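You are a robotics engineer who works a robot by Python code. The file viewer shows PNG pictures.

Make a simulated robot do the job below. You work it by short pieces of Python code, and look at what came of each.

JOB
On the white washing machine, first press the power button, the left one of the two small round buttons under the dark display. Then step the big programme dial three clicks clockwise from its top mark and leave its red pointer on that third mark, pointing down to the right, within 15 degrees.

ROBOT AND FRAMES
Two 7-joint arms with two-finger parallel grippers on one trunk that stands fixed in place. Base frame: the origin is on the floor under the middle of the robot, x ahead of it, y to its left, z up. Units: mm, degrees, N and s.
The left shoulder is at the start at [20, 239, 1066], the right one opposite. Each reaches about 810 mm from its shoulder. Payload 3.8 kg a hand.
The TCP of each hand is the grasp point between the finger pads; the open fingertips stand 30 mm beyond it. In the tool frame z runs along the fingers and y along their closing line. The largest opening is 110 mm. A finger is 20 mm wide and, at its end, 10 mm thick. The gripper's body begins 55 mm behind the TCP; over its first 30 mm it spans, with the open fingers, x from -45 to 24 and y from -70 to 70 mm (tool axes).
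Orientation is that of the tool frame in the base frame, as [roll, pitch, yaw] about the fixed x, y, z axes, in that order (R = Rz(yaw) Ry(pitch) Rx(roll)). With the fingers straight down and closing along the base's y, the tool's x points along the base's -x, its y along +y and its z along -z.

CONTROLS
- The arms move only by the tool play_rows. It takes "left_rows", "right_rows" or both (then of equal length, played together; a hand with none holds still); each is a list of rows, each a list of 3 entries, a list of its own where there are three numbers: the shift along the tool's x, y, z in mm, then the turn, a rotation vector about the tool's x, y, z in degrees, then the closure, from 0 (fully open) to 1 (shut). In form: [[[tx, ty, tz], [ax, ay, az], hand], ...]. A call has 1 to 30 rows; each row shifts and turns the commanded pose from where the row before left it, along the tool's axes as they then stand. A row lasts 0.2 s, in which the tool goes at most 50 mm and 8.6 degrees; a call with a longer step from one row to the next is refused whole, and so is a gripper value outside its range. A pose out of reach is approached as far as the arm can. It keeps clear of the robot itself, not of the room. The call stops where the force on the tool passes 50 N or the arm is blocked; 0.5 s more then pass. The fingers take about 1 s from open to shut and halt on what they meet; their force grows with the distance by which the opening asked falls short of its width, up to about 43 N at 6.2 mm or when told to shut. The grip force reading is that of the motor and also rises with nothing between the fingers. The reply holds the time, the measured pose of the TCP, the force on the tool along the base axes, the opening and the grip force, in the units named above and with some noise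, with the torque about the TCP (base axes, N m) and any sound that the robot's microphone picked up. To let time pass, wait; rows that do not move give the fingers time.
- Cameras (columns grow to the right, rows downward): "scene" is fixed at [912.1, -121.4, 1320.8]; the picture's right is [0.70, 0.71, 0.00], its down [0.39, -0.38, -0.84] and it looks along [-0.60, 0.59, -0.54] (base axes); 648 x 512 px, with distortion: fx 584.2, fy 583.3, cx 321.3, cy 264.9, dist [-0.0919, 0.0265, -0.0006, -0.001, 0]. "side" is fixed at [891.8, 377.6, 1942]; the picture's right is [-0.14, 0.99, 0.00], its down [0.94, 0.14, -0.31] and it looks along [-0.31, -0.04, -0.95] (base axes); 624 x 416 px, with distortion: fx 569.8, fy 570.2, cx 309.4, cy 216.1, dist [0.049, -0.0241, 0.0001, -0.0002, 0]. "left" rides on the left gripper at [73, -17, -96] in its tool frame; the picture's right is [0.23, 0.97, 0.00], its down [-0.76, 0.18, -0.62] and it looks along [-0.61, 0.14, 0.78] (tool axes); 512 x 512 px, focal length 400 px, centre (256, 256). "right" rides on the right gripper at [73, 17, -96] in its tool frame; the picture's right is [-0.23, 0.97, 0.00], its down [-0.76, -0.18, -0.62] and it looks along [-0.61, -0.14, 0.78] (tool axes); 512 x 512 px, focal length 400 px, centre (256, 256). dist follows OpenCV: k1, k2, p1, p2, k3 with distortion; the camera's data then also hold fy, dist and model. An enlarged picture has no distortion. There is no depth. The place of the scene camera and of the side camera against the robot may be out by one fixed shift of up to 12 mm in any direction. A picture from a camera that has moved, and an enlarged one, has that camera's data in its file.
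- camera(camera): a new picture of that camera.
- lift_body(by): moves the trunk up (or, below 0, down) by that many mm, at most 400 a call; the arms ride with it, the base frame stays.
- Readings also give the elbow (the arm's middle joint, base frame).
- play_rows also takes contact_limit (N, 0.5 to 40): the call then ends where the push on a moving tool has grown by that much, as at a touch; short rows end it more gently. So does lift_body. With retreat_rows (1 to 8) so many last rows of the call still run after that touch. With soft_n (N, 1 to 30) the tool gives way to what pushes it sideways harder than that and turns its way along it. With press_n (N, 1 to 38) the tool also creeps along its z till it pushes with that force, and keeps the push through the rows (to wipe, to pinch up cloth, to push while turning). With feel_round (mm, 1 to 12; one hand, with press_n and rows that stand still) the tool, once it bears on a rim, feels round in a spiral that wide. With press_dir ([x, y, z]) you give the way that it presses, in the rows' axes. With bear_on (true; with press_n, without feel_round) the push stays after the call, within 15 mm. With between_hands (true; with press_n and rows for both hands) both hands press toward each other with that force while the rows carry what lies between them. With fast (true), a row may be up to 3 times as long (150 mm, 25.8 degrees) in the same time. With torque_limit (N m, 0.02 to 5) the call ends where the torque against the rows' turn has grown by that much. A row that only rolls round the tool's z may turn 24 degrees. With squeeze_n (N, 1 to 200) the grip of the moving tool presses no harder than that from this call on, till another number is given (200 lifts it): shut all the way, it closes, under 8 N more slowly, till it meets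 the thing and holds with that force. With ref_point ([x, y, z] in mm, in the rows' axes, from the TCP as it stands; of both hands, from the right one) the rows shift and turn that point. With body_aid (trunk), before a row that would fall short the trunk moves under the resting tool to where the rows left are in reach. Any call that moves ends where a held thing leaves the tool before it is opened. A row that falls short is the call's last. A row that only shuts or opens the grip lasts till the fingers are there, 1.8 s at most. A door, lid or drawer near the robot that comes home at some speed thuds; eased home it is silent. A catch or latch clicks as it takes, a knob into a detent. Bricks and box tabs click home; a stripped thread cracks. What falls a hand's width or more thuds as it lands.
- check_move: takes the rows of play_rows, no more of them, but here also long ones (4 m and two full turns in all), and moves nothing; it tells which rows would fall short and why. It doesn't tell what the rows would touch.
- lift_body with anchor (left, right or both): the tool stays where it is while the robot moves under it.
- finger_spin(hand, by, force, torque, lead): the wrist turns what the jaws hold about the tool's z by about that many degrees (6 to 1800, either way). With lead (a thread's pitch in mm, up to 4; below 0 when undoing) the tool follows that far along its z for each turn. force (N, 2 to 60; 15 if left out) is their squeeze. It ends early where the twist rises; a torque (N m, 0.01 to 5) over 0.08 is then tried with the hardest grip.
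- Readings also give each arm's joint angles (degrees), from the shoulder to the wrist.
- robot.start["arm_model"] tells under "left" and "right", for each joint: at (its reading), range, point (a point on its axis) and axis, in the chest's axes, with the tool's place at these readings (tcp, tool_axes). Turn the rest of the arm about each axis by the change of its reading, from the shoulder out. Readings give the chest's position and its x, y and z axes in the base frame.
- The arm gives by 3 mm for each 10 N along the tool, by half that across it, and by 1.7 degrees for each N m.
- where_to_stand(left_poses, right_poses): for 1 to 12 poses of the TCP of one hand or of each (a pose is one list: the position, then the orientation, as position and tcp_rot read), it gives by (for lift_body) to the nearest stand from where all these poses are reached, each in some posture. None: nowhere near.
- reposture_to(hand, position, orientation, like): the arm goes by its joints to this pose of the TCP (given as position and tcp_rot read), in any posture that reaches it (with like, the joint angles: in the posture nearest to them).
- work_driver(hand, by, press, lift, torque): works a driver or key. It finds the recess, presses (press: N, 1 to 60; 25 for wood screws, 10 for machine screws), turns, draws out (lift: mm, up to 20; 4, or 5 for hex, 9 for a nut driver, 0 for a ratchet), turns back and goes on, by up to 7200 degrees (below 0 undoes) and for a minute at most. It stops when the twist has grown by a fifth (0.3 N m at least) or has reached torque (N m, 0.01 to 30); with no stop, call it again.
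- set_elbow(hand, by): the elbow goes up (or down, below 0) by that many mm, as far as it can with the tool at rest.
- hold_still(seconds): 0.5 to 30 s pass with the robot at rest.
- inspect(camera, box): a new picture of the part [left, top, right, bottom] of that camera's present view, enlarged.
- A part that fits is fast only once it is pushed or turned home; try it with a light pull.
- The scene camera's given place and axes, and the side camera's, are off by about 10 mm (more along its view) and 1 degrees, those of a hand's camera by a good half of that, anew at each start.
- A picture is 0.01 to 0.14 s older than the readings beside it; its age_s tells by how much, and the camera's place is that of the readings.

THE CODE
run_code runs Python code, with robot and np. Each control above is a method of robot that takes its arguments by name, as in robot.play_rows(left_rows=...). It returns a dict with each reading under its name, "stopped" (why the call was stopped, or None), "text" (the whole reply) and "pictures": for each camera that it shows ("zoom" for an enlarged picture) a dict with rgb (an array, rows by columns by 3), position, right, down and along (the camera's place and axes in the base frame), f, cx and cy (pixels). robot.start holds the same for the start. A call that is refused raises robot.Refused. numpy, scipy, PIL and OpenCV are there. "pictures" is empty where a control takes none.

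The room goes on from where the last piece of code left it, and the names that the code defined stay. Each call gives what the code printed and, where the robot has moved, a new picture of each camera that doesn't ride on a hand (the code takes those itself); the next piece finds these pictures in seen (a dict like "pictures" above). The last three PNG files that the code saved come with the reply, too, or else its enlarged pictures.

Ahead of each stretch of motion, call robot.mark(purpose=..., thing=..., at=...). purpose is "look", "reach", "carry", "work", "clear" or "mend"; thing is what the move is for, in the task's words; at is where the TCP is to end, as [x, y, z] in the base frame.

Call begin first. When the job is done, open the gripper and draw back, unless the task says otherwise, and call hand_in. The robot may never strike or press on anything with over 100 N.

Request:
begin()

```text
The code runs in /workdir/runs/start0.
time: 0.0
left_position: [330.4, 490.2, 971.7]
left_tcp_rot: [-180.0, 0.0, -179.9]
left_ft_force: [0.0, -0.1, 0.5]
left_moment: [0.02, 0.0, 0.01]
left_finger_gap: 110.0
left_grasp_force: 0.1
left_joint angles: [8.1, 105.6, -3.3, 108.6, 106.2, -89.8, 17.1]
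left_elbow: [37.4, 550.3, 1153.4]
right_position: [420.6, 21.3, 953.2]
right_tcp_rot: [180.0, 0.1, -180.0]
right_ft_force: [0.2, 0.0, 0.9]
right_moment: [-0.01, 0.02, -0.01]
right_finger_gap: 110.0
right_grasp_force: 0.1
right_joint angles: [97.9, 9.8, -86.2, 88.9, -82.3, 95.3, -100.3]
right_elbow: [340.6, -266.9, 1113.2]
trunk travel left (down, up): [-162.0, 408.0]
chest position: [-0.7, -0.4, 1064.8]
chest axes: [[1.0, 0.0, 0.0], [0.0, 1.0, 0.0], [0.0, 0.0, 1.0]]
at 0 s; pictures: scene, side
```

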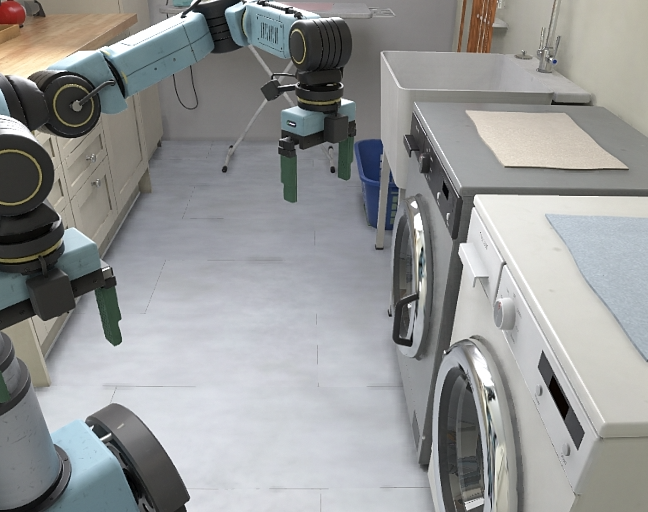

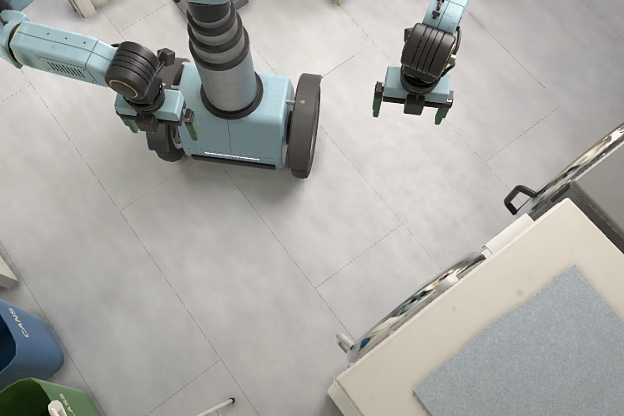

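```python
from PIL import Image
import json
print(robot.start.keys())
for k,v in robot.start.items():
    if k not in('pictures',): print(k, v)
for k,v in robot.start['pictures'].items():
    print(k,{a:(b if a!='rgb' else b.shape) for a,b in v.items()})
r=robot.inspect(camera='scene',box=[440,190,648,512])
z1=r['pictures']['zoom']; print({a:(b if a!='rgb' else b.shape) for a,b in z1.items()})
Image.fromarray(z1['rgb']).save('z1.png')
r=robot.inspect(camera='side',box=[312,150,624,416])
z2=r['pictures']['zoom']; print({a:(b if a!='rgb' else b.shape) for a,b in z2.items()})
Image.fromarray(z2['rgb']).save('z2.png')
```

```text
dict_keys(['stopped', 'text', 'time', 'left_position', 'left_tcp_rot', 'left_ft_force', 'left_moment', 'left_finger_gap', 'left_grasp_force', 'left_joint angles', 'left_elbow', 'right_position', 'right_tcp_rot', 'right_ft_force', 'right_moment', 'right_finger_gap', 'right_grasp_force', 'right_joint angles', 'right_elbow', 'trunk travel left (down, up)', 'chest position', 'chest axes', 'pictures', 'arm_model'])
stopped None
text time: 0.0
left_position: [330.4, 490.2, 971.7]
left_tcp_rot: [-180.0, 0.0, -179.9]
left_ft_force: [0.0, -0.1, 0.5]
left_moment: [0.02, 0.0, 0.01]
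left_finger_gap: 110.0
left_grasp_force: 0.1
left_joint angles: [8.1, 105.6, -3.3, 108.6, 106.2, -89.8, 17.1]
left_elbow: [37.4, 550.3, 1153.4]
right_position: [420.6, 21.3, 953.2]
right_tcp_rot: [180.0, 0.1, -180.0]
right_ft_force: [0.2, 0.0, 0.9]
right_moment: [-0.01, 0.02, -0.01]
right_finger_gap: 110.0
right_grasp_force: 0.1
right_joint angles: [97.9, 9.8, -86.2, 88.9, -82.3, 95.3, -100.3]
right_elbow: [340.6, -266.9, 1113.2]
trunk travel left (down, up): [-162.0, 408.0]
chest position: [-0.7, -0.4, 1064.8]
chest axes: [[1.0, 0.0, 0.0], [0.0, 1.0, 0.0], [0.0, 0.0, 1.0]]
time 0.0
left_position [330.4, 490.2, 971.7]
left_tcp_rot [-180.0, 0.0, -179.9]
left_ft_force [0.0, -0.1, 0.5]
left_moment [0.02, 0.0, 0.01]
left_finger_gap 110.0
left_grasp_force 0.1
left_joint angles [8.1, 105.6, -3.3, 108.6, 106.2, -89.8, 17.1]
left_elbow [37.4, 550.3, 1153.4]
right_position [420.6, 21.3, 953.2]
right_tcp_rot [180.0, 0.1, -180.0]
right_ft_force [0.2, 0.0, 0.9]
right_moment [-0.01, 0.02, -0.01]
right_finger_gap 110.0
right_grasp_force 0.1
right_joint angles [97.9, 9.8, -86.2, 88.9, -82.3, 95.3, -100.3]
right_elbow [340.6, -266.9, 1113.2]
trunk travel left (down, up) [-162.0, 408.0]
chest position [-0.7, -0.4, 1064.8]
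chest axes [[1.0, 0.0, 0.0], [0.0, 1.0, 0.0], [0.0, 0.0, 1.0]]
arm_model {'left': {'at': [8.1, 105.57, -3.26, 108.58, 106.2, -89.8, 17.1], 'range': [[-66.0, 170.0], [-23.0, 147.0], [-147.0, 147.0], [2.0, 144.0], [-164.0, 164.0], [-115.0, 115.0], [-172.0, 172.0]], 'point': [[20.0, 169.8, 0.0], [20.0, 238.8, 0.0], [16.3, 332.0, 25.7], [37.3, 549.8, 88.2], [136.7, 549.1, 96.2], [330.2, 490.0, 95.7], [330.2, 490.0, 40.7]], 'axis': [[0.0, -1.0, 0.0], [0.99, 0.0, 0.1409], [0.0378, -0.9633, -0.2657], [0.0792, 0.268, -0.9602], [-0.9563, 0.2924, 0.0027], [-0.2924, -0.9563, -0.0005], [-0.0009, -0.0002, 1.0]], 'slides': [False, False, False, False, False, False, False], 'tcp': [330.4, 490.0, -94.3], 'tool_axes': [[-1.0, -0.0017, -0.0009], [-0.0017, 1.0, 0.0002], [0.0009, 0.0002, -1.0]]}, 'right': {'at': [97.89, 9.84, -86.15, 88.93, -82.29, 95.29, -100.29], 'range': [[-66.0, 170.0], [-23.0, 147.0], [-147.0, 147.0], [2.0, 144.0], [-164.0, 164.0], [-115.0, 115.0], [-172.0, 172.0]], 'point': [[20.0, -169.8, 0.0], [20.0, -238.8, 0.0], [114.4, -255.3, 13.1], [339.4, -264.8, 46.3], [385.1, -177.2, 59.0], [421.1, 21.1, 77.7], [421.1, 21.1, 22.7]], 'axis': [[0.0, -1.0, 0.0], [0.1373, 0.0, -0.9905], [0.976, -0.171, 0.1352], [-0.1483, -0.0661, 0.9867], [0.1779, 0.9797, 0.0924], [-0.9839, 0.1787, 0.0001], [-0.0001, 0.0002, -1.0]], 'slides': [False, False, False, False, False, False, False], 'tcp': [421.1, 21.1, -112.3], 'tool_axes': [[-1.0, 0.0, 0.0001], [0.0, 1.0, 0.0002], [-0.0001, 0.0002, -1.0]]}}
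scene {'position': array([ 912.1, -121.4, 1320.8]), 'right': array([0.7036, 0.7106, 0.    ]), 'down': array([ 0.3864, -0.3825, -0.8393]), 'along': array([-0.5964,  0.5905, -0.5437]), 'f': 584.2, 'cx': 321.3, 'cy': 264.9, 'fy': 583.3, 'dist': array([-0.0919,  0.0265, -0.0006, -0.001 ,  0.    ]), 'model': 'radial', 'age_s': 0.044, 'rgb': (512, 648, 3)}
right {'position': array([ 347.6,   39.4, 1048.1]), 'right': array([ 2.274e-01,  9.738e-01, -2.000e-04]), 'down': array([ 0.762 , -0.1778,  0.6228]), 'along': array([ 0.6064, -0.1417, -0.7824]), 'f': 399.7, 'cx': 256.0, 'cy': 256.0, 'age_s': 0.02, 'rgb': (512, 512, 3)}
left {'position': array([ 259.2,  472.7, 1070. ]), 'right': array([-2.281e-01,  9.737e-01, -5.000e-04]), 'down': array([0.7604, 0.1785, 0.6245]), 'along': array([ 0.6081,  0.142 , -0.781 ]), 'f': 399.7, 'cx': 256.0, 'cy': 256.0, 'age_s': 0.025, 'rgb': (512, 512, 3)}
side {'position': array([ 891.8,  377.6, 1942. ]), 'right': array([-0.143 ,  0.9897,  0.    ]), 'down': array([ 0.9402,  0.1358, -0.3125]), 'along': array([-0.3093, -0.0447, -0.9499]), 'f': 569.8, 'cx': 309.4, 'cy': 216.1, 'fy': 570.2, 'dist': array([ 0.049 , -0.0241,  0.0001, -0.0002,  0.    ]), 'model': 'radial', 'age_s': 0.069, 'rgb': (416, 624, 3)}
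{'position': array([ 912.1, -121.4, 1320.8]), 'right': array([0.7036, 0.7106, 0.    ]), 'down': array([ 0.3864, -0.3825, -0.8393]), 'along': array([-0.5964,  0.5905, -0.5437]), 'f': 892.0, 'cx': 111.4, 'cy': 117.8, 'age_s': 0.044, 'rgb': (513, 648, 3)}
{'position': array([ 891.8,  377.6, 1942. ]), 'right': array([-0.143 ,  0.9897,  0.    ]), 'down': array([ 0.9402,  0.1358, -0.3125]), 'along': array([-0.3093, -0.0447, -0.9499]), 'f': 891.2, 'cx': 115.3, 'cy': 103.2, 'age_s': 0.069, 'rgb': (414, 624, 3)}
at 0 s; pictures: z1.png, z2.png
```

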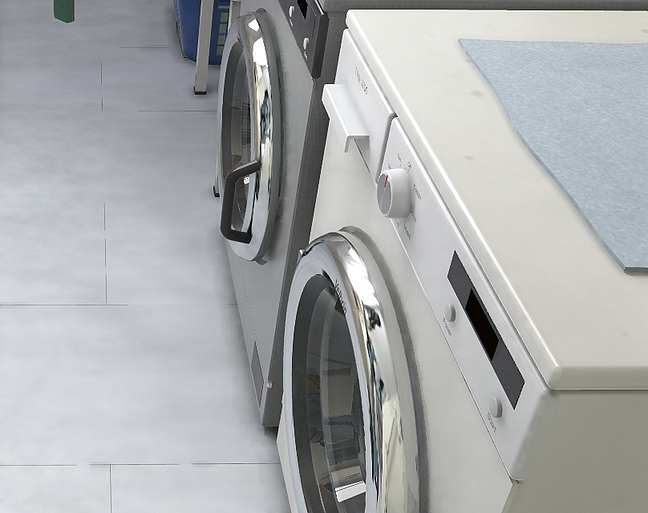

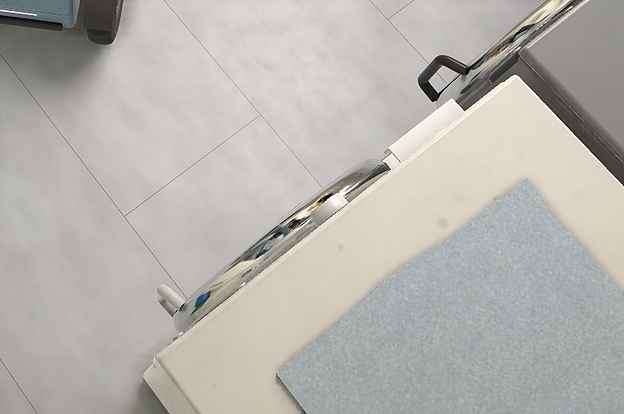

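```python
def zoom(cam,box,name):
    r=robot.inspect(camera=cam,box=box); z=r['pictures']['zoom']; Image.fromarray(z['rgb']).save(name); 
    print(name,z['f'],z['cx'],z['cy'],z['rgb'].shape); return z
za=zoom('scene',[470,275,570,355],'za.png')
zb=zoom('scene',[505,365,625,485],'zb.png')
zc=zoom('side',[420,240,520,310],'zc.png')
```

```text
za.png 3636.3 -931.8 -61.8 (513, 648, 3)
zb.png 2350.1 -685.5 -408.8 (513, 648, 3)
zc.png 3376.2 -635.1 -140.7 (414, 624, 3)
at 0 s; pictures: za.png, zb.png, zc.png
```

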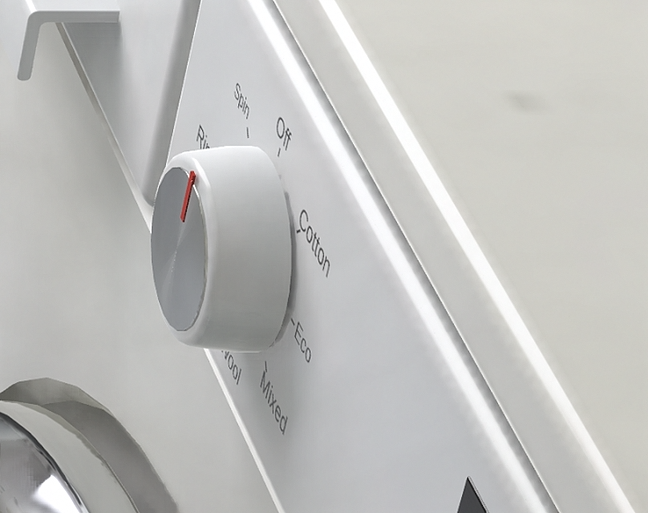

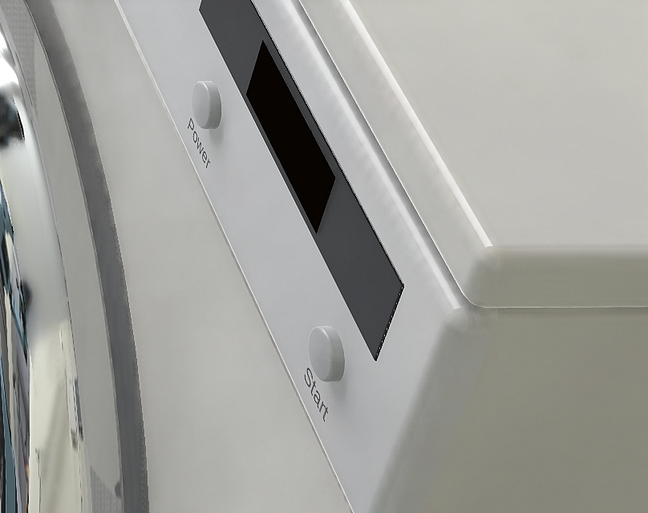

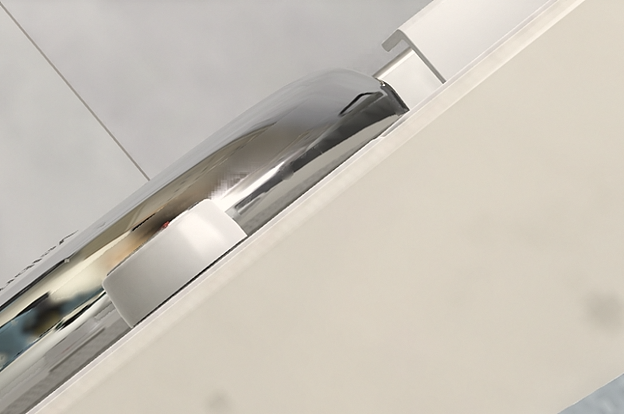

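```python
L0=robot.camera(camera='left')['pictures']['left']; R0=robot.camera(camera='right')['pictures']['right']
Image.fromarray(L0['rgb']).save('L0.png');Image.fromarray(R0['rgb']).save('R0.png')
```

```text
at 0 s; pictures: L0.png, R0.png
```

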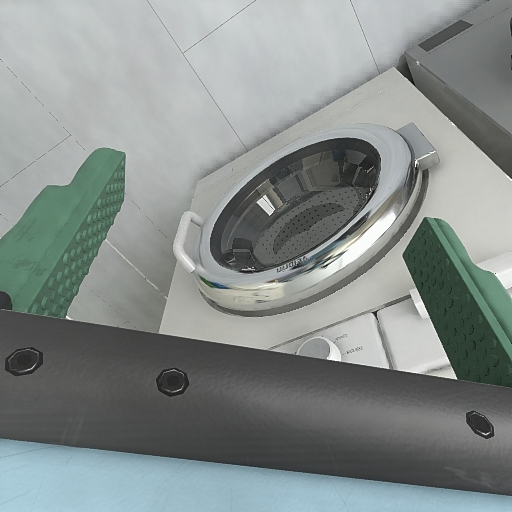

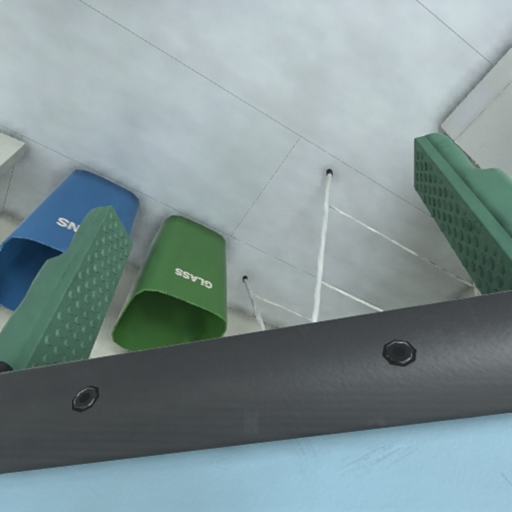

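```python
import cv2
from scipy.spatial.transform import Rotation as Rot
np.set_printoptions(precision=3,suppress=True)
def ray(c,u,v):
    if 'dist' in c:
        K=np.array([[c['f'],0,c['cx']],[0,c['fy'],c['cy']],[0,0,1]])
        x,y=cv2.undistortPoints(np.array([[[u,v]]],float),K,np.array(c['dist']))[0,0]
    else: x,y=(u-c['cx'])/c['f'],(v-c['cy'])/c['f']
    d=np.array(c['along'])+x*np.array(c['right'])+y*np.array(c['down'])
    return np.array(c['position'],float),d/np.linalg.norm(d)
def tri(*rs):
    A=sum(np.eye(3)-np.outer(d,d) for o,d in rs); b=sum((np.eye(3)-np.outer(d,d))@o for o,d in rs)
    p=np.linalg.solve(A,b); return p,[float(np.linalg.norm(np.cross(p-o,d))) for o,d in rs]
def hit(r,p,n):
    o,d=r; return o+d*np.dot(np.array(p)-o,n)/np.dot(d,n)
def proj(c,p):
    q=np.array(p)-c['position']; z=q@c['along']; return np.array([c['cx']+c['f']*(q@c['right'])/z,c['cy']+c['f']*(q@c['down'])/z])
print('pointer tip',tri(ray(za,192,173),ray(zc,166,225)))
A,e=tri(ray(z1,349,11),ray(z2,516,76));print('top left corner',A,e)
B,e=tri(ray(z1,553,376),ray(z2,156,358));print('top right corner',B,e)
print(np.linalg.norm(A-B), np.degrees(np.arctan2(*(B-A)[[1,0]])))
zl=zoom('left',[270,300,400,400],'zl.png')
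zd=zoom('side',[315,350,395,416],'zd.png')
ze=zoom('side',[520,175,600,241],'ze.png')
```

```text
pointer tip (array([589.491, 621.626, 755.804]), [11.448625400901697, 11.448625400901795])
top left corner [387.662 856.91  795.237] [13.597076109470903, 13.59707610947099]
top right corner [832.123 419.392 809.887] [8.511386942051418, 8.511386942051214]
623.8447643437506 -44.54890070520045
zl.png 1574.3 -55.1 -114.2 (512, 512, 3)
zd.png 3612.2 23.9 -845.2 (414, 624, 3)
ze.png 3598.5 -1256.9 257.6 (414, 624, 3)
at 0 s; pictures: zl.png, zd.png, ze.png
```

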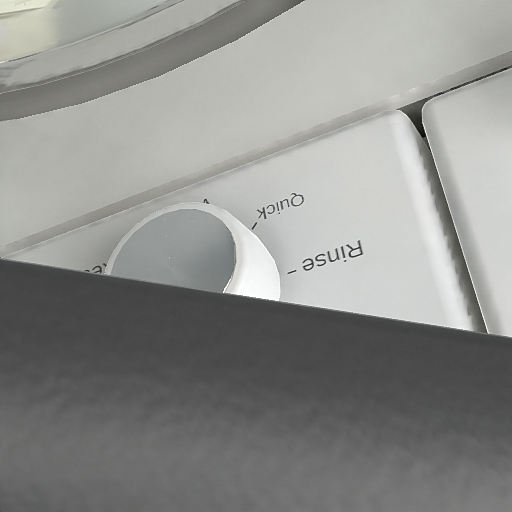

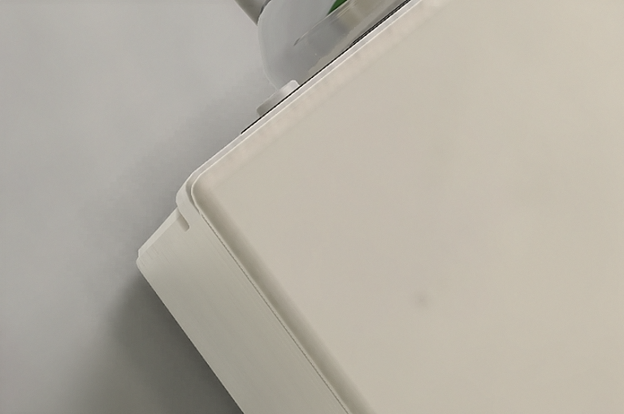

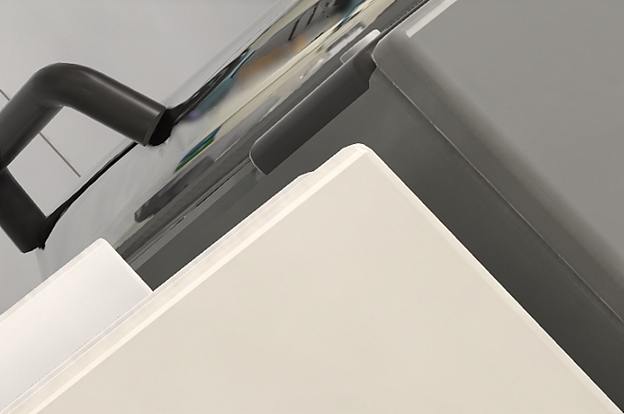

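```python
print(tri(ray(za,176,252),ray(zl,170,260)))
print(tri(ray(zc,155,238),ray(zl,170,260)))
print(tri(ray(za,176,252),ray(zc,155,238)))
print(tri(ray(za,176,252),ray(zc,155,238),ray(zl,170,260)))
print('start btn',tri(ray(zb,320,353),ray(zd,274,95)))
zf=zoom('scene',[260,110,380,210],'zf.png')
zg=zoom('side',[355,60,475,140],'zg.png')
zh=zoom('scene',[0,250,160,410],'zh.png')
```

```text
(array([596.998, 605.605, 767.887]), [21.189043127825446, 21.189043127825578])
(array([610.146, 619.825, 776.191]), [2.9694394277338443, 2.9694394277338474])
(array([588.379, 623.81 , 728.296]), [11.20239428091017, 11.202394280910124])
(array([602.015, 612.599, 763.515]), [25.26680334624827, 9.019187074040692, 18.35485095627934])
start btn (array([795.277, 446.453, 720.441]), [8.371241960165754, 8.371241960165305])
zf.png 2964.4 330.3 792.5 (513, 648, 3)
zg.png 2958.2 -233.9 807.0 (414, 624, 3)
zh.png 1813.6 1090.0 47.1 (513, 648, 3)
at 0 s; pictures: zf.png, zg.png, zh.png
```

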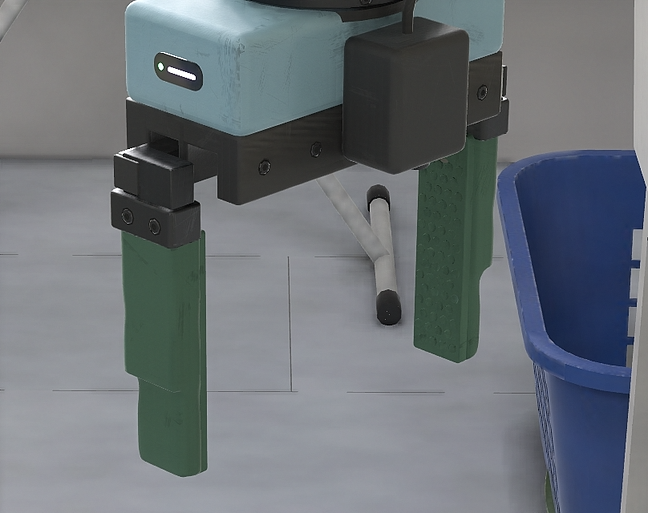

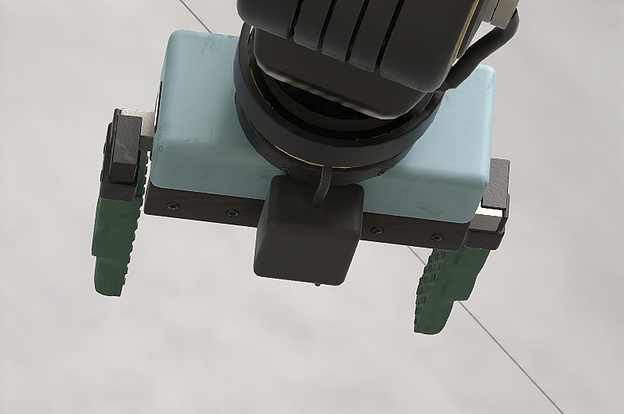

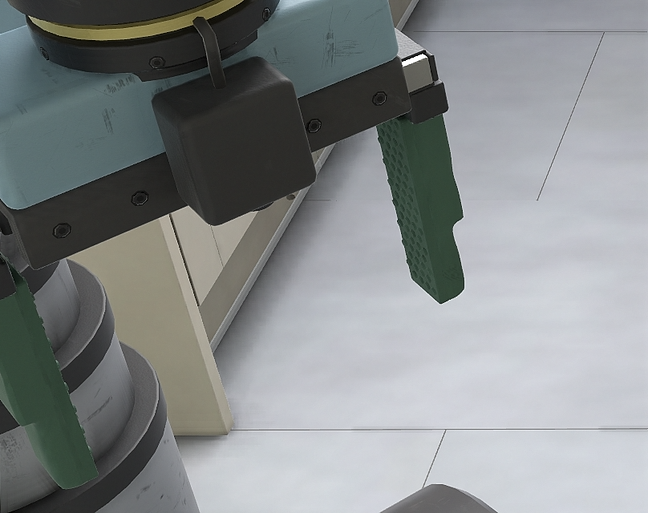

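```python
Lp=np.array([330.4,490.2,971.7]);Rp=np.array([420.6,21.3,953.2])
for nm,c,P in(('zf',zf,Lp),('zg',zg,Lp),('zh',zh,Rp)):
    for s in(-1,1):
        print(nm,s,[proj(c,P+[dx,s*dy,-30]).round(0) for dx,dy in((0,60),(10,55),(10,65),(-10,55),(-10,65))])
zi=zoom('side',[100,80,220,160],'zi.png')
for s in(-1,1):
    print('zi',s,[proj(zi,Rp+[dx,s*dy,-30]).round(0) for dx,dy in((0,60),(10,55),(10,65),(-10,55),(-10,65))])
```

```text
zf -1 [array([272., 396.]), array([308., 401.]), array([283., 411.]), array([261., 381.]), array([236., 391.])]
zf 1 [array([542., 282.]), array([555., 296.]), array([576., 287.]), array([509., 278.]), array([530., 269.])]
zg -1 [array([115., 258.]), array([126., 283.]), array([ 99., 280.]), array([131., 237.]), array([105., 233.])]
zg 1 [array([432., 299.]), array([416., 321.]), array([443., 324.]), array([420., 274.]), array([447., 277.])]
zh -1 [array([157., 412.]), array([187., 420.]), array([154., 437.]), array([161., 387.]), array([128., 403.])]
zh 1 [array([508., 238.]), array([510., 258.]), array([536., 245.]), array([481., 232.]), array([506., 219.])]
zi.png 2955.1 1082.4 702.5 (414, 624, 3)
zi -1 [array([183., 230.]), array([189., 255.]), array([164., 251.]), array([202., 208.]), array([176., 205.])]
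zi 1 [array([490., 270.]), array([472., 292.]), array([498., 295.]), array([483., 245.]), array([508., 248.])]
at 0 s; pictures: zi.png
```

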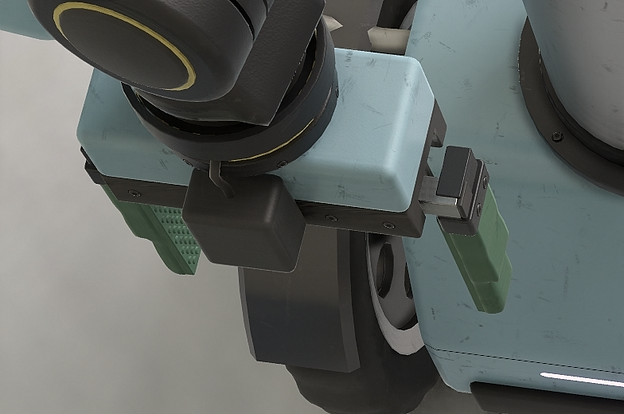

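```python
from scipy.optimize import least_squares
def corr(c,x):
    R=Rot.from_rotvec(np.radians(x[3:6])).as_matrix(); d=dict(c)
    d['position']=np.array(c['position'])+x[:3]
    for k in('right','down','along'): d[k]=R@np.array(c[k])
    return d
known=[(0,zf,Lp+[10,-55,-30],(207,470)),(0,zf,Lp+[10,-65,-30],(185,478)),(0,zf,Lp+[-10,-65,-30],(140,458)),
(0,zf,Lp+[10,55,-30],(460,363)),(0,zf,Lp+[10,65,-30],(478,355)),(0,zf,Lp+[-10,55,-30],(415,345)),
(0,zh,Rp+[10,-55,-30],(99,476)),(0,zh,Rp+[10,-65,-30],(69,491)),(0,zh,Rp+[10,55,-30],(441,304)),(0,zh,Rp+[10,65,-30],(465,291)),(0,zh,Rp+[-10,55,-30],(412,279)),
(1,zg,Lp+[10,-55,-30],(121,297)),(1,zg,Lp+[10,-65,-30],(95,293)),(1,zg,Lp+[10,55,-30],(414,333)),(1,zg,Lp+[10,65,-30],(440,336)),
(1,zi,Rp+[10,-55,-30],(194,275)),(1,zi,Rp+[10,-65,-30],(170,272)),(1,zi,Rp+[10,55,-30],(478,311)),(1,zi,Rp+[10,65,-30],(503,314))]
ties=[[(0,za,(176,252)),(1,zc,(155,238)),(2,zl,(170,260))],
[(0,za,(192,173)),(1,zc,(166,225))],
[(0,zb,(320,353)),(1,zd,(274,95))],
[(0,z1,(348,11)),(1,ze,(360,144))],
[(0,zb,(485,255)),(1,zd,(190,188))]]
p0=np.array([[600,615,770],[600,615,790],[795,446,750],[390,856,830],[830,420,830.]])
def res(x):
    cs=x[:18].reshape(3,6);P=x[18:].reshape(-1,3);r=[]
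    for i,c,p,uv in known: r+=list((proj(corr(c,cs[i]),p)-uv)/4)
    for p,t in zip(P,ties):
        for i,c,uv in t: r+=list((proj(corr(c,cs[i]),p)-uv)/(c['f']/600))
    r+=list((cs/np.array([[10]*3+[1]*3,[10]*3+[1]*3,[4]*3+[.5]*3])).ravel())
    r.append((P[3,2]-P[4,2])/3)
    return np.array(r)
s=least_squares(res,np.r_[np.zeros(18),p0.ravel()]);cs=s.x[:18].reshape(3,6);P=s.x[18:].reshape(-1,3)
print(cs,P,s.cost); print(np.sqrt(np.diag(np.linalg.inv(s.jac.T@s.jac)))[18:].reshape(-1,3))
u=P[4]-P[3];print(np.linalg.norm(u),np.degrees(np.arctan2(u[1],u[0])))
u[2]=0;u/=np.linalg.norm(u);n=np.array([-u[1],u[0],0]);print(u,n)
print('along',(P-P[0])@u,'in',(P-P[0])@n)
pw=hit(ray(corr(zb,cs[0]),201,104),P[2],[0,0,1]);print('power',pw,(pw-P[0])@u,(pw-P[0])@n)
print('power by plane',hit(ray(corr(zb,cs[0]),201,104),P[2],n))
c=corr(zc,cs[1])
q=[hit(ray(c,*uv),P[0],[0,0,1]) for uv in((102,282),(209,198),(247,236),(133,328))]
print([( (a-P[0])@u,(a-P[0])@n) for a in q])
```

```text
[[ 1.638  4.564  0.362  1.372  0.342 -1.401]
 [ 0.187  3.588  5.543 -0.321  0.157 -0.198]
 [-0.595 -2.563 -1.98  -0.285  0.236 -0.22 ]] [[607.126 616.701 773.635]
 [607.776 614.763 798.955]
 [803.679 443.06  759.722]
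 [418.858 839.209 846.681]
 [838.731 417.487 847.843]] 6.186847322512396
[[1.859 2.357 3.478]
 [2.002 2.627 3.936]
 [1.685 2.38  4.58 ]
 [2.642 3.2   3.496]
 [1.358 2.239 3.797]]
595.09958568412 -45.12594324632894
[ 0.706 -0.709  0.   ] [0.709 0.706 0.   ]
along [   0.       1.833  261.731 -290.514  304.584] in [ 0.    -0.907 16.776 23.573 23.573]
power [729.616 517.342 759.722] 156.83526745122643 16.701000498382232
power by plane [729.572 517.492 759.588]
[(np.float64(25.27293920233568), np.float64(0.32007632935957836)), (np.float64(-24.70401326580543), np.float64(0.20973907140471906)), (np.float64(-26.345994845591168), np.float64(18.54863041336561)), (np.float64(27.273705104550594), np.float64(19.182930862116415))]
at 0 s; pictures: none, as the robot has not moved
```

```python
dial=P[0].copy(); up=np.array([0,0,1.])
def Rt(roll,pitch=0,nn=None):
    z=n if nn is None else nn
    x=-up; y=np.cross(z,x); R=np.c_[x,y,z]
    return R@Rot.from_euler('y',pitch,degrees=True).as_matrix()@Rot.from_euler('z',roll,degrees=True).as_matrix()
def rpy(R): return Rot.from_matrix(R).as_euler('xyz',degrees=True)
def pose(p,R): return [float(a) for a in np.r_[p,rpy(R)]]
M=robot.start['arm_model']['left']
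def fk(q,chest):
    R=np.eye(3);t=np.zeros(3);pts=[]
    for i in range(7):
        a=np.array(M['axis'][i]);a=a/np.linalg.norm(a);p=np.array(M['point'][i]);pts.append(R@p+t+chest)
        Ri=Rot.from_rotvec(a*np.radians(q[i]-M['at'][i])).as_matrix()
        t=t+R@(p-Ri@p);R=R@Ri
    return R@np.array(M['tcp'])+t+chest,R@np.array(M['tool_axes']).T,pts
rg=np.array(M['range'])
def ik(p,R,q0,chest):
    def f(q):
        a,b,_=fk(q,chest);return np.r_[a-p,300*Rot.from_matrix(R.T@b).as_rotvec(),0.02*(q-q0)]
    s=least_squares(f,np.clip(q0,rg[:,0]+.01,rg[:,1]-.01),bounds=(rg[:,0],rg[:,1]));return s.x,np.linalg.norm(s.fun[:6])
def interp(p0,R0,p1,R1,N):
    rv=Rot.from_matrix(R0.T@R1).as_rotvec()
    return [(p0+(p1-p0)*k/N,R0@Rot.from_rotvec(rv*k/N).as_matrix()) for k in range(1,N+1)]
Rs=Rot.from_euler('xyz',robot.start['left_tcp_rot'],degrees=True).as_matrix()
for roll in(0,-45):
    ps=[pose(pw-25*n,Rt(roll)),pose(pw-100*n,Rt(roll)),pose(dial-80*n,Rt(roll)),pose(dial-12*n,Rt(roll)),pose(dial-12*n,Rt(roll+135))]
    try: print(roll,robot.where_to_stand(left_poses=ps)['text'])
    except Exception as e: print(e)
for dz in(-100,-150):
  for roll in(0,-45):
    ch=np.array([-.7,-.4,1064.8+dz]);q=np.array(M['at']);p=Lp+[0,0,dz];R=Rs
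    print('dz',dz,'roll',roll)
    for p1,R1 in[(pw-100*n,Rt(roll)),(pw-25*n,Rt(roll)),(dial-80*n,Rt(roll)),(dial-12*n,Rt(roll)),(dial-12*n,Rt(roll+135))]:
        for a,b in interp(p,R,p1,R1,10): q,e=ik(a,b,q,ch)
        p,R=p1,R1;print('  ',q.round(0),round(e,1),fk(q,ch)[2][3].round(0))
```

```text
code8:27: UserWarning: Gimbal lock detected. Setting third angle to zero since it is not possible to uniquely determine all angles.
  ps=[pose(pw-25*n,Rt(roll)),pose(pw-100*n,Rt(roll)),pose(dial-80*n,Rt(roll)),pose(dial-12*n,Rt(roll)),pose(dial-12*n,Rt(roll+135))]
0 by: None
-45 by: None
dz -100 roll 0
   [-66. 147.  20.  89.  19. -71. 143.] 78.3 [ 283.  406. 1051.]
   [-66. 147.  16.  79.  19. -59. 143.] 103.5 [ 282.  407. 1051.]
   [-66. 147.  -0.  92.  14. -75. 163.] 6.8 [ 277.  416. 1047.]
   [-66. 144.  -0.  81.  12. -61. 161.] 32.7 [ 270.  427. 1044.]
   [-66. 144.  -0.  81.  12. -61.  26.] 32.6 [ 270.  427. 1044.]
dz -100 roll -45
   [-66. 147.  26.  86.  26. -69. 172.] 95.2 [ 283.  403. 1053.]
   [-66. 147.  22.  76.  28. -57. 172.] 114.4 [ 283.  405. 1052.]
   [-66. 118.  30.  99.  -1. -74. 172.] 46.9 [ 182.  515. 1009.]
   [-66. 123.  28.  85.   5. -61. 172.] 64.4 [ 200.  502. 1017.]
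   [-66. 144.  -0.  81.  12. -61.  71.] 32.6 [ 270.  427. 1044.]
dz -150 roll 0
   [-66. 147.  24.  86.  20. -72. 138.] 47.4 [ 283.  404. 1003.]
   [-66. 147.  20.  76.  20. -59. 138.] 74.3 [ 283.  406. 1002.]
   [-58. 141.   4.  96.  11. -74. 153.] 0.0 [ 248.  442. 1020.]
   [-66. 141.   6.  77.  12. -61. 153.] 0.0 [263. 438. 992.]
   [-66. 147.  -2.  77.  16. -60.  25.] 0.0 [ 277.  415. 1000.]
dz -150 roll -45
   [-66. 147.  29.  84.  25. -72. 172.] 60.0 [ 284.  402. 1004.]
   [-66. 147.  24.  73.  26. -58. 172.] 81.3 [ 283.  404. 1003.]
   [-66. 119.  32.  97.  -1. -75. 172.] 12.5 [184. 513. 961.]
   [-66. 123.  31.  83.   4. -62. 172.] 31.2 [203. 499. 969.]
   [-66. 147.  -2.  77.  16. -60.  70.] 0.0 [ 277.  415. 1000.]
at 0 s; pictures: scene, side
```

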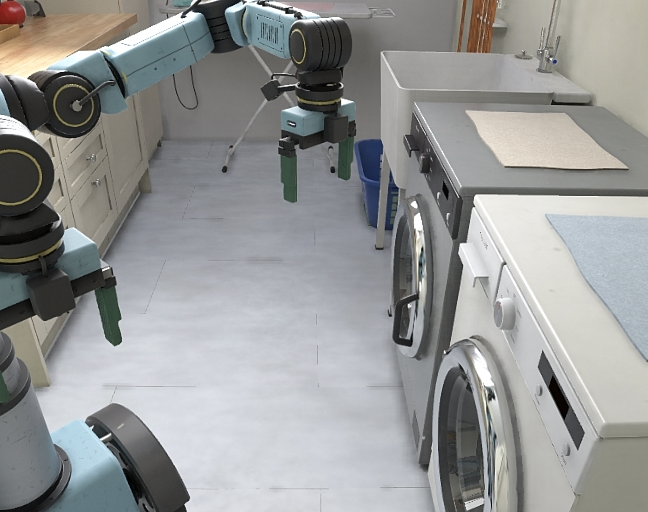

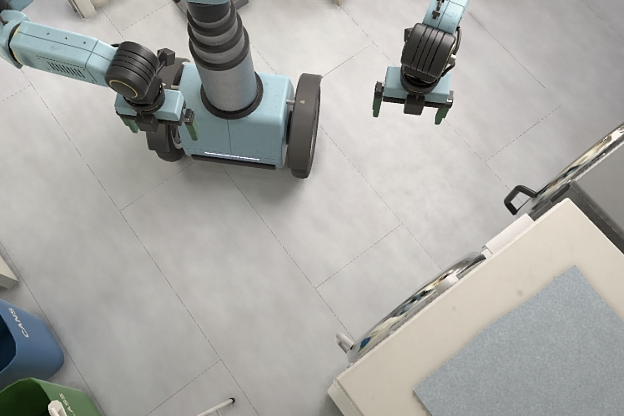

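```python
import warnings; warnings.filterwarnings('ignore')
tests={'press':(pw-25*n,Rt(0)),'prepress':(pw-100*n,Rt(0)),'predial':(dial-80*n,Rt(0)),'dial':(dial-12*n,Rt(0)),'dial135':(dial-12*n,Rt(135))}
for k,(p,R) in tests.items():
    print(k,rpy(R),'L',robot.where_to_stand(left_poses=[pose(p,R)])['text'],'R',robot.where_to_stand(right_poses=[pose(p,R)])['text'])
rng=np.random.default_rng(0)
for dz in(-160,):
  ch=np.array([-.7,-.4,1064.8+dz])
  for k in('press','dial'):
    p,R=tests[k];print(k)
    for i in range(14):
        q,e=ik(p,R,rng.uniform(rg[:,0],rg[:,1]),ch)
        if e<10: print('  ',q.round(0),round(e,1),fk(q,ch)[2][3].round(0))
```

```text
press [-44.874  90.      0.   ] L by: None R by: None
prepress [-44.874  90.      0.   ] L by: -100.0 R by: None
predial [-44.874  90.      0.   ] L by: -100.0 R by: None
dial [-44.874  90.      0.   ] L by: -100.0 R by: None
dial135 [ 90.    -45.    134.874] L by: -100.0 R by: None
press
   [ 73.  35. -83.  48. 164.  58. -76.] 0.0 [287. 401. 824.]
   [ 69. -10.  73.  48.  -4.  10. -61.] 0.0 [323. 212. 796.]
   [ 86.  -8. 118.  48. -89.  25. -17.] 0.0 [341. 220. 870.]
   [  93.   29. -139.   48. -164.   58.  -53.] 0.1 [312. 376. 898.]
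   [  93.   29. -139.   48. -164.   58.  -53.] 0.0 [312. 376. 898.]
   [  93.   29. -139.   48. -164.   58.  -53.] 0.0 [312. 376. 898.]
   [  54.    4.   23.   48.   93.   26. -112.] 0.0 [294. 271. 737.]
   [ 59.  30. -46.  48. -37. -52.  89.] 0.0 [279. 381. 774.]
   [ 67.  34. -67.  48. -24. -56.  98.] 0.0 [283. 396. 803.]
   [  65.   -8.   64.   48. -155.  -10.   97.] 0.0 [318. 218. 782.]
   [ 82. -10. 107.  48. 103. -20. 162.] 0.0 [338. 212. 852.]
dial
   [  41.    7.   37.   78.  151.   24. -172.] 0.0 [244. 295. 679.]
   [ 48.  -1.  50.  78. 164.  20. 160.] 0.0 [271. 257. 702.]
   [ 52.  -4.  58.  78.  -5. -18. -39.] 0.0 [285. 241. 720.]
   [ 105.   57. -140.   78.   -2.  -63.  129.] 0.0 [212. 497. 932.]
   [ 41.  56. -37.  78. 155.  54. -94.] 0.0 [166. 494. 771.]
   [ 36.  14.  27.  78. -34. -29.  25.] 0.0 [224. 328. 671.]
   [ 68. -10.  82.  78.  24. -22. -93.] 0.0 [321. 212. 790.]
   [ 74.  64. -91.  78. -13. -60. 109.] 0.0 [180. 515. 859.]
   [  78.  -10.   97.   78. -148.   27.   65.] 0.0 [334. 212. 834.]
at 0 s; pictures: scene, side
```

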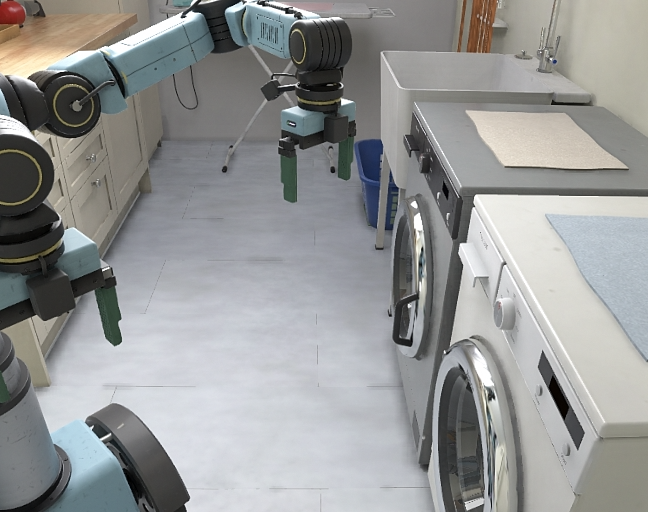

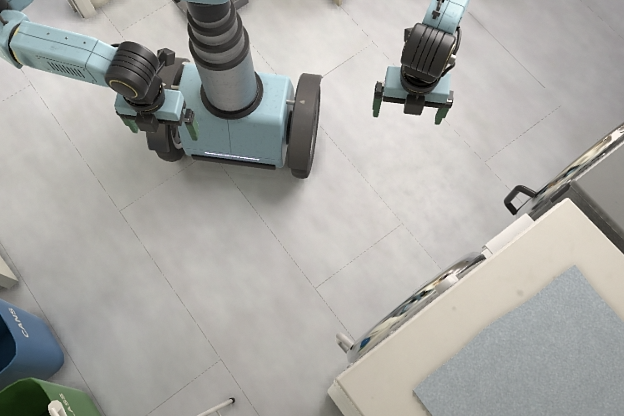

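```python
pre=pw-105*n
robot.mark(purpose='reach',thing='power button',at=[float(a) for a in pw-30*n])
r=robot.lift_body(by=-155);print(r['text'])
def cur(r): return np.array(r['left_position']),Rot.from_euler('xyz',r['left_tcp_rot'],degrees=True).as_matrix()
def rows_from(p,R,poses,g):
    rows=[]
    for i,(a,b) in enumerate(poses):
        gi=g[i] if hasattr(g,'__len__') else g
        rows.append([[float(x) for x in R.T@(a-p)],[float(x) for x in np.degrees(Rot.from_matrix(R.T@b).as_rotvec())],float(gi)]);p,R=a,b
    return rows
p,R=cur(r)
rows=rows_from(p,R,interp(p,R,pre,Rt(0),14),1)
print(robot.check_move(left_rows=rows)['text'])
ch=np.array(r['chest position']);q0=np.array(r['left_joint angles'])
q1,e=ik(pre,Rt(0),np.array([60,45,-60,60,-20,-60,98.]),ch);print(q1,e)
for t in np.linspace(0,1,11):
    a,b,pts=fk(q0+(q1-q0)*t,ch);print(a.round(0),[round((a+b@[0,s*65,30]-pw)@n) for s in(-1,1)],pts[3].round(0))
```

```text
time: 2.4
left_position: [331.2, 489.1, 817.2]
left_tcp_rot: [-180.0, 0.1, -179.9]
left_ft_force: [0.1, -0.2, 0.1]
left_moment: [0.0, -0.03, -0.04]
left_finger_gap: 110.0
left_grasp_force: 0.0
left_joint angles: [8.1, 105.6, -3.1, 108.5, 106.3, -89.9, 17.1]
left_elbow: [35.4, 548.9, 1000.3]
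right_position: [422.1, 21.7, 799.2]
right_tcp_rot: [180.0, 0.1, -180.0]
right_ft_force: [-0.8, 0.0, 0.3]
right_moment: [0.0, -0.02, -0.05]
right_finger_gap: 110.0
right_grasp_force: 0.0
right_joint angles: [97.9, 9.8, -86.0, 88.8, -82.2, 95.4, -100.3]
right_elbow: [340.5, -264.8, 956.5]
trunk travel left (down, up): [-7.0, 563.0]
chest position: [-1.3, -0.3, 910.2]
chest axes: [[1.0, 0.0, 0.0], [0.0, 1.0, 0.0], [0.0, 0.0, 1.0]]
left hand would fall short: row 13, 14 (row 13: joint 1, 2 at its end (1 is at the shoulder); short by 7.0 mm and 2.0 degrees; another posture of the arm reaches the last pose; with body_aid the robot looks for a place from which the rows are in reach)
[ 58.195  40.82  -63.767  74.769 -24.417 -73.809  92.418] 0.003046807466819581
[329. 490. 817.] [-349, -257] [ 36. 549. 999.]
[348. 535. 787.] [-290, -219] [ 37. 558. 962.]
[367. 571. 755.] [-237, -187] [ 44. 561. 926.]
[389. 597. 725.] [-190, -160] [ 57. 559. 891.]
[415. 612. 698.] [-149, -136] [ 75. 553. 860.]
[447. 616. 679.] [-113, -115] [ 99. 542. 833.]
[484. 608. 669.] [-84, -96] [126. 527. 811.]
[526. 587. 672.] [-62, -80] [156. 508. 794.]
[571. 553. 688.] [-51, -69] [187. 485. 784.]
[616. 506. 718.] [-53, -66] [218. 458. 781.]
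[655. 443. 760.] [-75, -75] [248. 429. 784.]
at 2 s; pictures: scene, side
```

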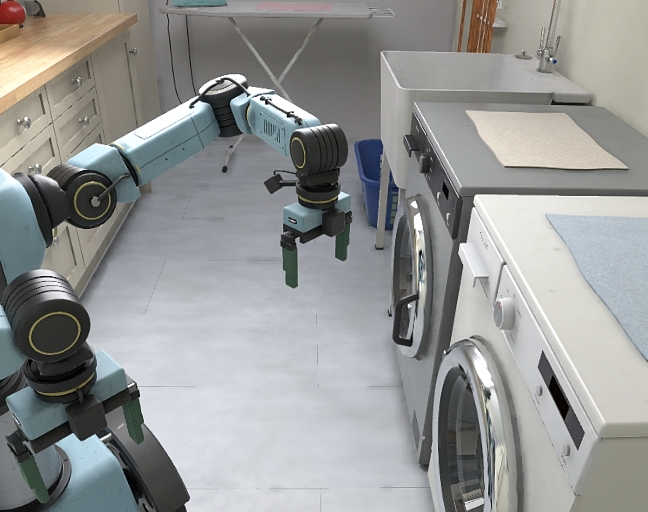

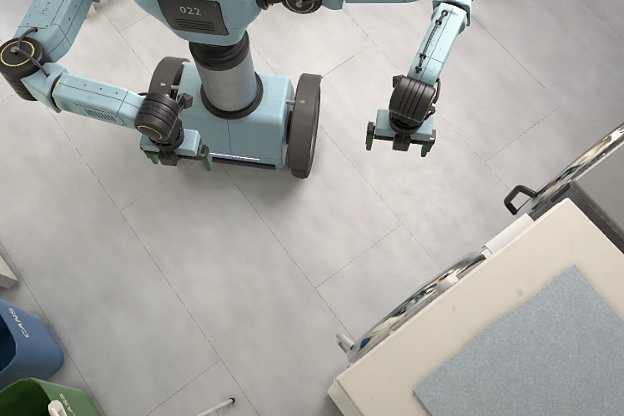

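```python
def bez(p0,c,p1,R0,R1,N,rp=1.0):
    rv=Rot.from_matrix(R0.T@R1).as_rotvec();o=[]
    for k in range(1,N+1):
        t=k/N;o.append(((1-t)**2*p0+2*t*(1-t)*c+t*t*p1,R0@Rot.from_rotvec(rv*min(1,t/rp)).as_matrix()))
    return o
tail=[(pw-22*n,Rt(0)),(pw-80*n,Rt(0)),(dial-80*n,Rt(0)),(dial-12*n,Rt(0)),(dial-12*n,Rt(140))]
for c,rp in(([490,465,790],1),([490,465,790],.7),([420,400,760],.7),([450,380,720],1),([500,400,650],1),([400,450,680],.7),([480,330,800],1)):
    ps=bez(p,np.array(c,float),pre,R,Rt(0),18,rp)+tail
    print(c,rp,robot.check_move(left_rows=rows_from(p,R,ps,1))['text'])
for fr,rf in((.4,.5),(.4,.7),(.5,.6),(.3,.4)):
    pm=p+(pre-p)*fr;Rm=R@Rot.from_rotvec(Rot.from_matrix(R.T@Rt(0)).as_rotvec()*rf).as_matrix()
    qm,e=ik(pm,Rm,q0+(q1-q0)*.6,ch);print(fr,rf,pm,qm,e)
    for t in np.linspace(0,1,6):
        a,b,pts=fk(q0+(qm-q0)*t,ch);print('   ',a.round(0),[round((a+b@[0,s*65,30]-pw)@n) for s in(-1,1)],pts[3].round(0))
```

```text
[490, 465, 790] 1 left hand would fall short: row 17, 18, 19, 20, 21 (row 17: joint 1, 2 at its end (1 is at the shoulder); short by 12.0 mm and 3.0 degrees; another posture of the arm reaches the last pose; with body_aid the robot looks for a place from which the rows are in reach)
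[490, 465, 790] 0.7 left hand would fall short: row 15, 16, 17, 18, 19, 20, 21 (row 15: joint 1, 2 at its end (1 is at the shoulder); short by 4.0 mm and 0.0 degrees; another posture of the arm reaches the last pose; with body_aid the robot looks for a place from which the rows are in reach)
[420, 400, 760] 0.7 every row is in reach
[450, 380, 720] 1 left hand would fall short: row 17, 18, 19, 20, 21 (row 17: joint 1, 2 at its end (1 is at the shoulder); short by 20.0 mm and 5.0 degrees; another posture of the arm reaches the last pose; with body_aid the robot looks for a place from which the rows are in reach)
[500, 400, 650] 1 left hand would fall short: row 16, 17, 18, 19, 20, 21 (row 16: joint 1, 2 at its end (1 is at the shoulder); short by 14.0 mm and 4.0 degrees; another posture of the arm reaches the last pose; with body_aid the robot looks for a place from which the rows are in reach)
[400, 450, 680] 0.7 every row is in reach
[480, 330, 800] 1 left hand would fall short: row 17, 18, 19, 20, 21 (row 17: joint 1, 2 at its end (1 is at the shoulder); short by 17.0 mm and 4.0 degrees; another posture of the arm reaches the last pose; with body_aid the robot looks for a place from which the rows are in reach)
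0.4 0.5 [460.803 470.764 794.209] [ 42.487  77.646 -33.891 119.525  44.395 -83.94   52.916] 0.003962854790754744
    [329. 490. 817.] [-349, -257] [ 36. 549. 999.]
    [343. 508. 796.] [-318, -236] [ 34. 557. 967.]
    [364. 515. 780.] [-288, -217] [ 39. 561. 937.]
    [392. 511. 773.] [-262, -200] [ 51. 561. 908.]
    [426. 497. 777.] [-240, -186] [ 70. 557. 883.]
    [461. 471. 794.] [-227, -178] [ 94. 550. 864.]
0.4 0.7 [460.803 470.764 794.209] [ 35.671  78.432 -37.142 126.358  19.169 -82.393  72.121] 0.005550875867254172
    [329. 490. 817.] [-349, -257] [ 36. 549. 999.]
    [342. 517. 786.] [-307, -231] [ 35. 557. 967.]
    [364. 530. 767.] [-267, -208] [ 40. 560. 937.]
    [395. 528. 761.] [-234, -191] [ 50. 561. 907.]
    [429. 508. 770.] [-213, -182] [ 66. 557. 880.]
    [461. 471. 794.] [-211, -183] [ 86. 551. 857.]
0.5 0.6 [493.203 466.18  788.461] [ 42.461  71.149 -36.702 117.363  29.239 -83.332  58.354] 0.00277187815309144
    [329. 490. 817.] [-349, -257] [ 36. 549. 999.]
    [347. 515. 788.] [-308, -229] [ 36. 558. 960.]
    [374. 526. 767.] [-269, -203] [ 44. 561. 922.]
    [410. 522. 758.] [-236, -182] [ 62. 559. 888.]
    [451. 502. 765.] [-210, -166] [ 87. 551. 859.]
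    [493. 466. 788.] [-199, -160] [118. 538. 837.]
0.3 0.4 [428.402 475.348 799.956] [ 43.038  83.695 -32.106 119.964  58.972 -84.612  46.66 ] 0.005954839797989902
    [329. 490. 817.] [-349, -257] [ 36. 549. 999.]
    [339. 502. 803.] [-327, -243] [ 32. 556. 974.]
    [354. 507. 792.] [-305, -229] [ 34. 559. 950.]
    [375. 504. 787.] [-285, -216] [ 41. 561. 927.]
    [401. 493. 789.] [-268, -205] [ 54. 560. 906.]
    [428. 475. 800.] [-255, -196] [ 72. 557. 890.]
at 2 s; pictures: scene, side
```

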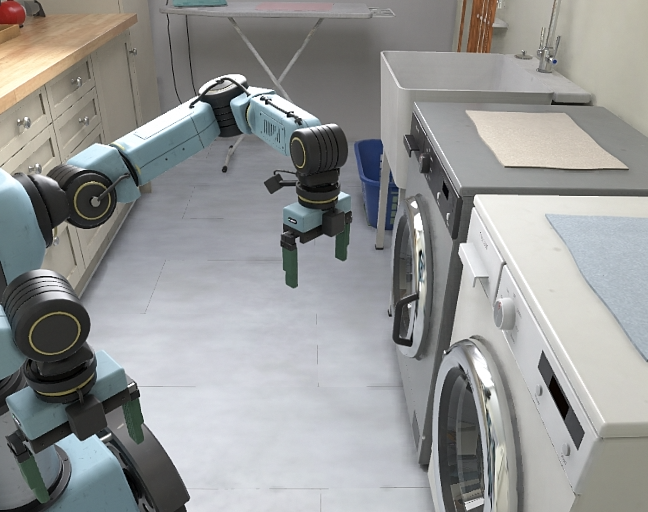

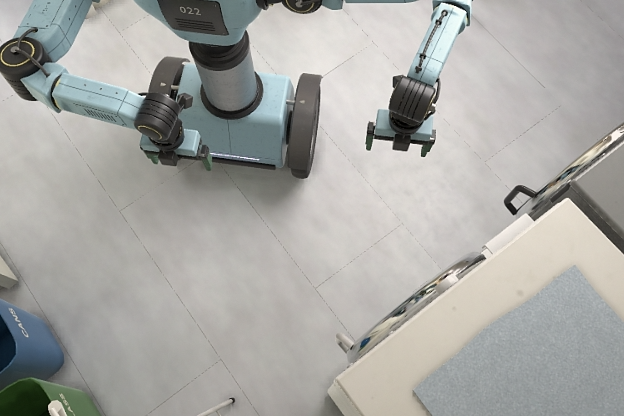

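```python
ok=None
for c,rp in(([405,420,730],.7),([420,400,760],.7)):
    ps=bez(p,np.array(c,float),pre,R,Rt(0),18,rp)
    t=robot.check_move(left_rows=rows_from(p,R,ps+tail,1))['text'];print(c,t)
    if t.startswith('every'): ok=ps;break
rows=rows_from(p,R,ok,np.clip(np.arange(1,19)/12,0,1))
print(max(np.linalg.norm(a[0]) for a in rows),max(np.linalg.norm(a[1]) for a in rows))
r=robot.play_rows(left_rows=rows);print(r['text'])
L1=robot.camera(camera='left')['pictures']['left'];Image.fromarray(L1['rgb']).save('L1.png')
print(proj(L1,pw),proj(L1,dial))
```

```text
[405, 420, 730] every row is in reach
27.510815555050094 7.797942337937114
time: 6.5
left_position: [653.5, 443.1, 757.9]
left_tcp_rot: [43.9, 89.6, 88.4]
left_ft_force: [-0.3, 0.4, -0.8]
left_moment: [-0.01, -0.02, -0.01]
left_finger_gap: 0.0
left_grasp_force: 33.8
left_joint angles: [45.0, 33.1, -38.2, 75.8, -37.6, -66.9, 79.8]
left_elbow: [236.3, 398.8, 729.6]
right_position: [421.7, 21.2, 799.1]
right_tcp_rot: [180.0, 0.1, -180.0]
right_ft_force: [0.2, -0.7, 0.3]
right_moment: [0.02, 0.02, 0.01]
right_finger_gap: 110.0
right_grasp_force: 0.1
right_joint angles: [97.8, 9.8, -86.1, 88.9, -82.3, 95.3, -100.3]
right_elbow: [340.5, -264.8, 956.5]
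left joints allow a turn about the tool's z of: [300.0, -130.0]
trunk travel left (down, up): [-7.0, 563.0]
chest position: [-1.4, -0.2, 910.5]
chest axes: [[1.0, 0.0, 0.0001], [0.0, 1.0, -0.0001], [-0.0001, 0.0001, 1.0]]
[254.649 122.376] [524.75  220.282]
at 6 s; pictures: scene, side, L1.png
```

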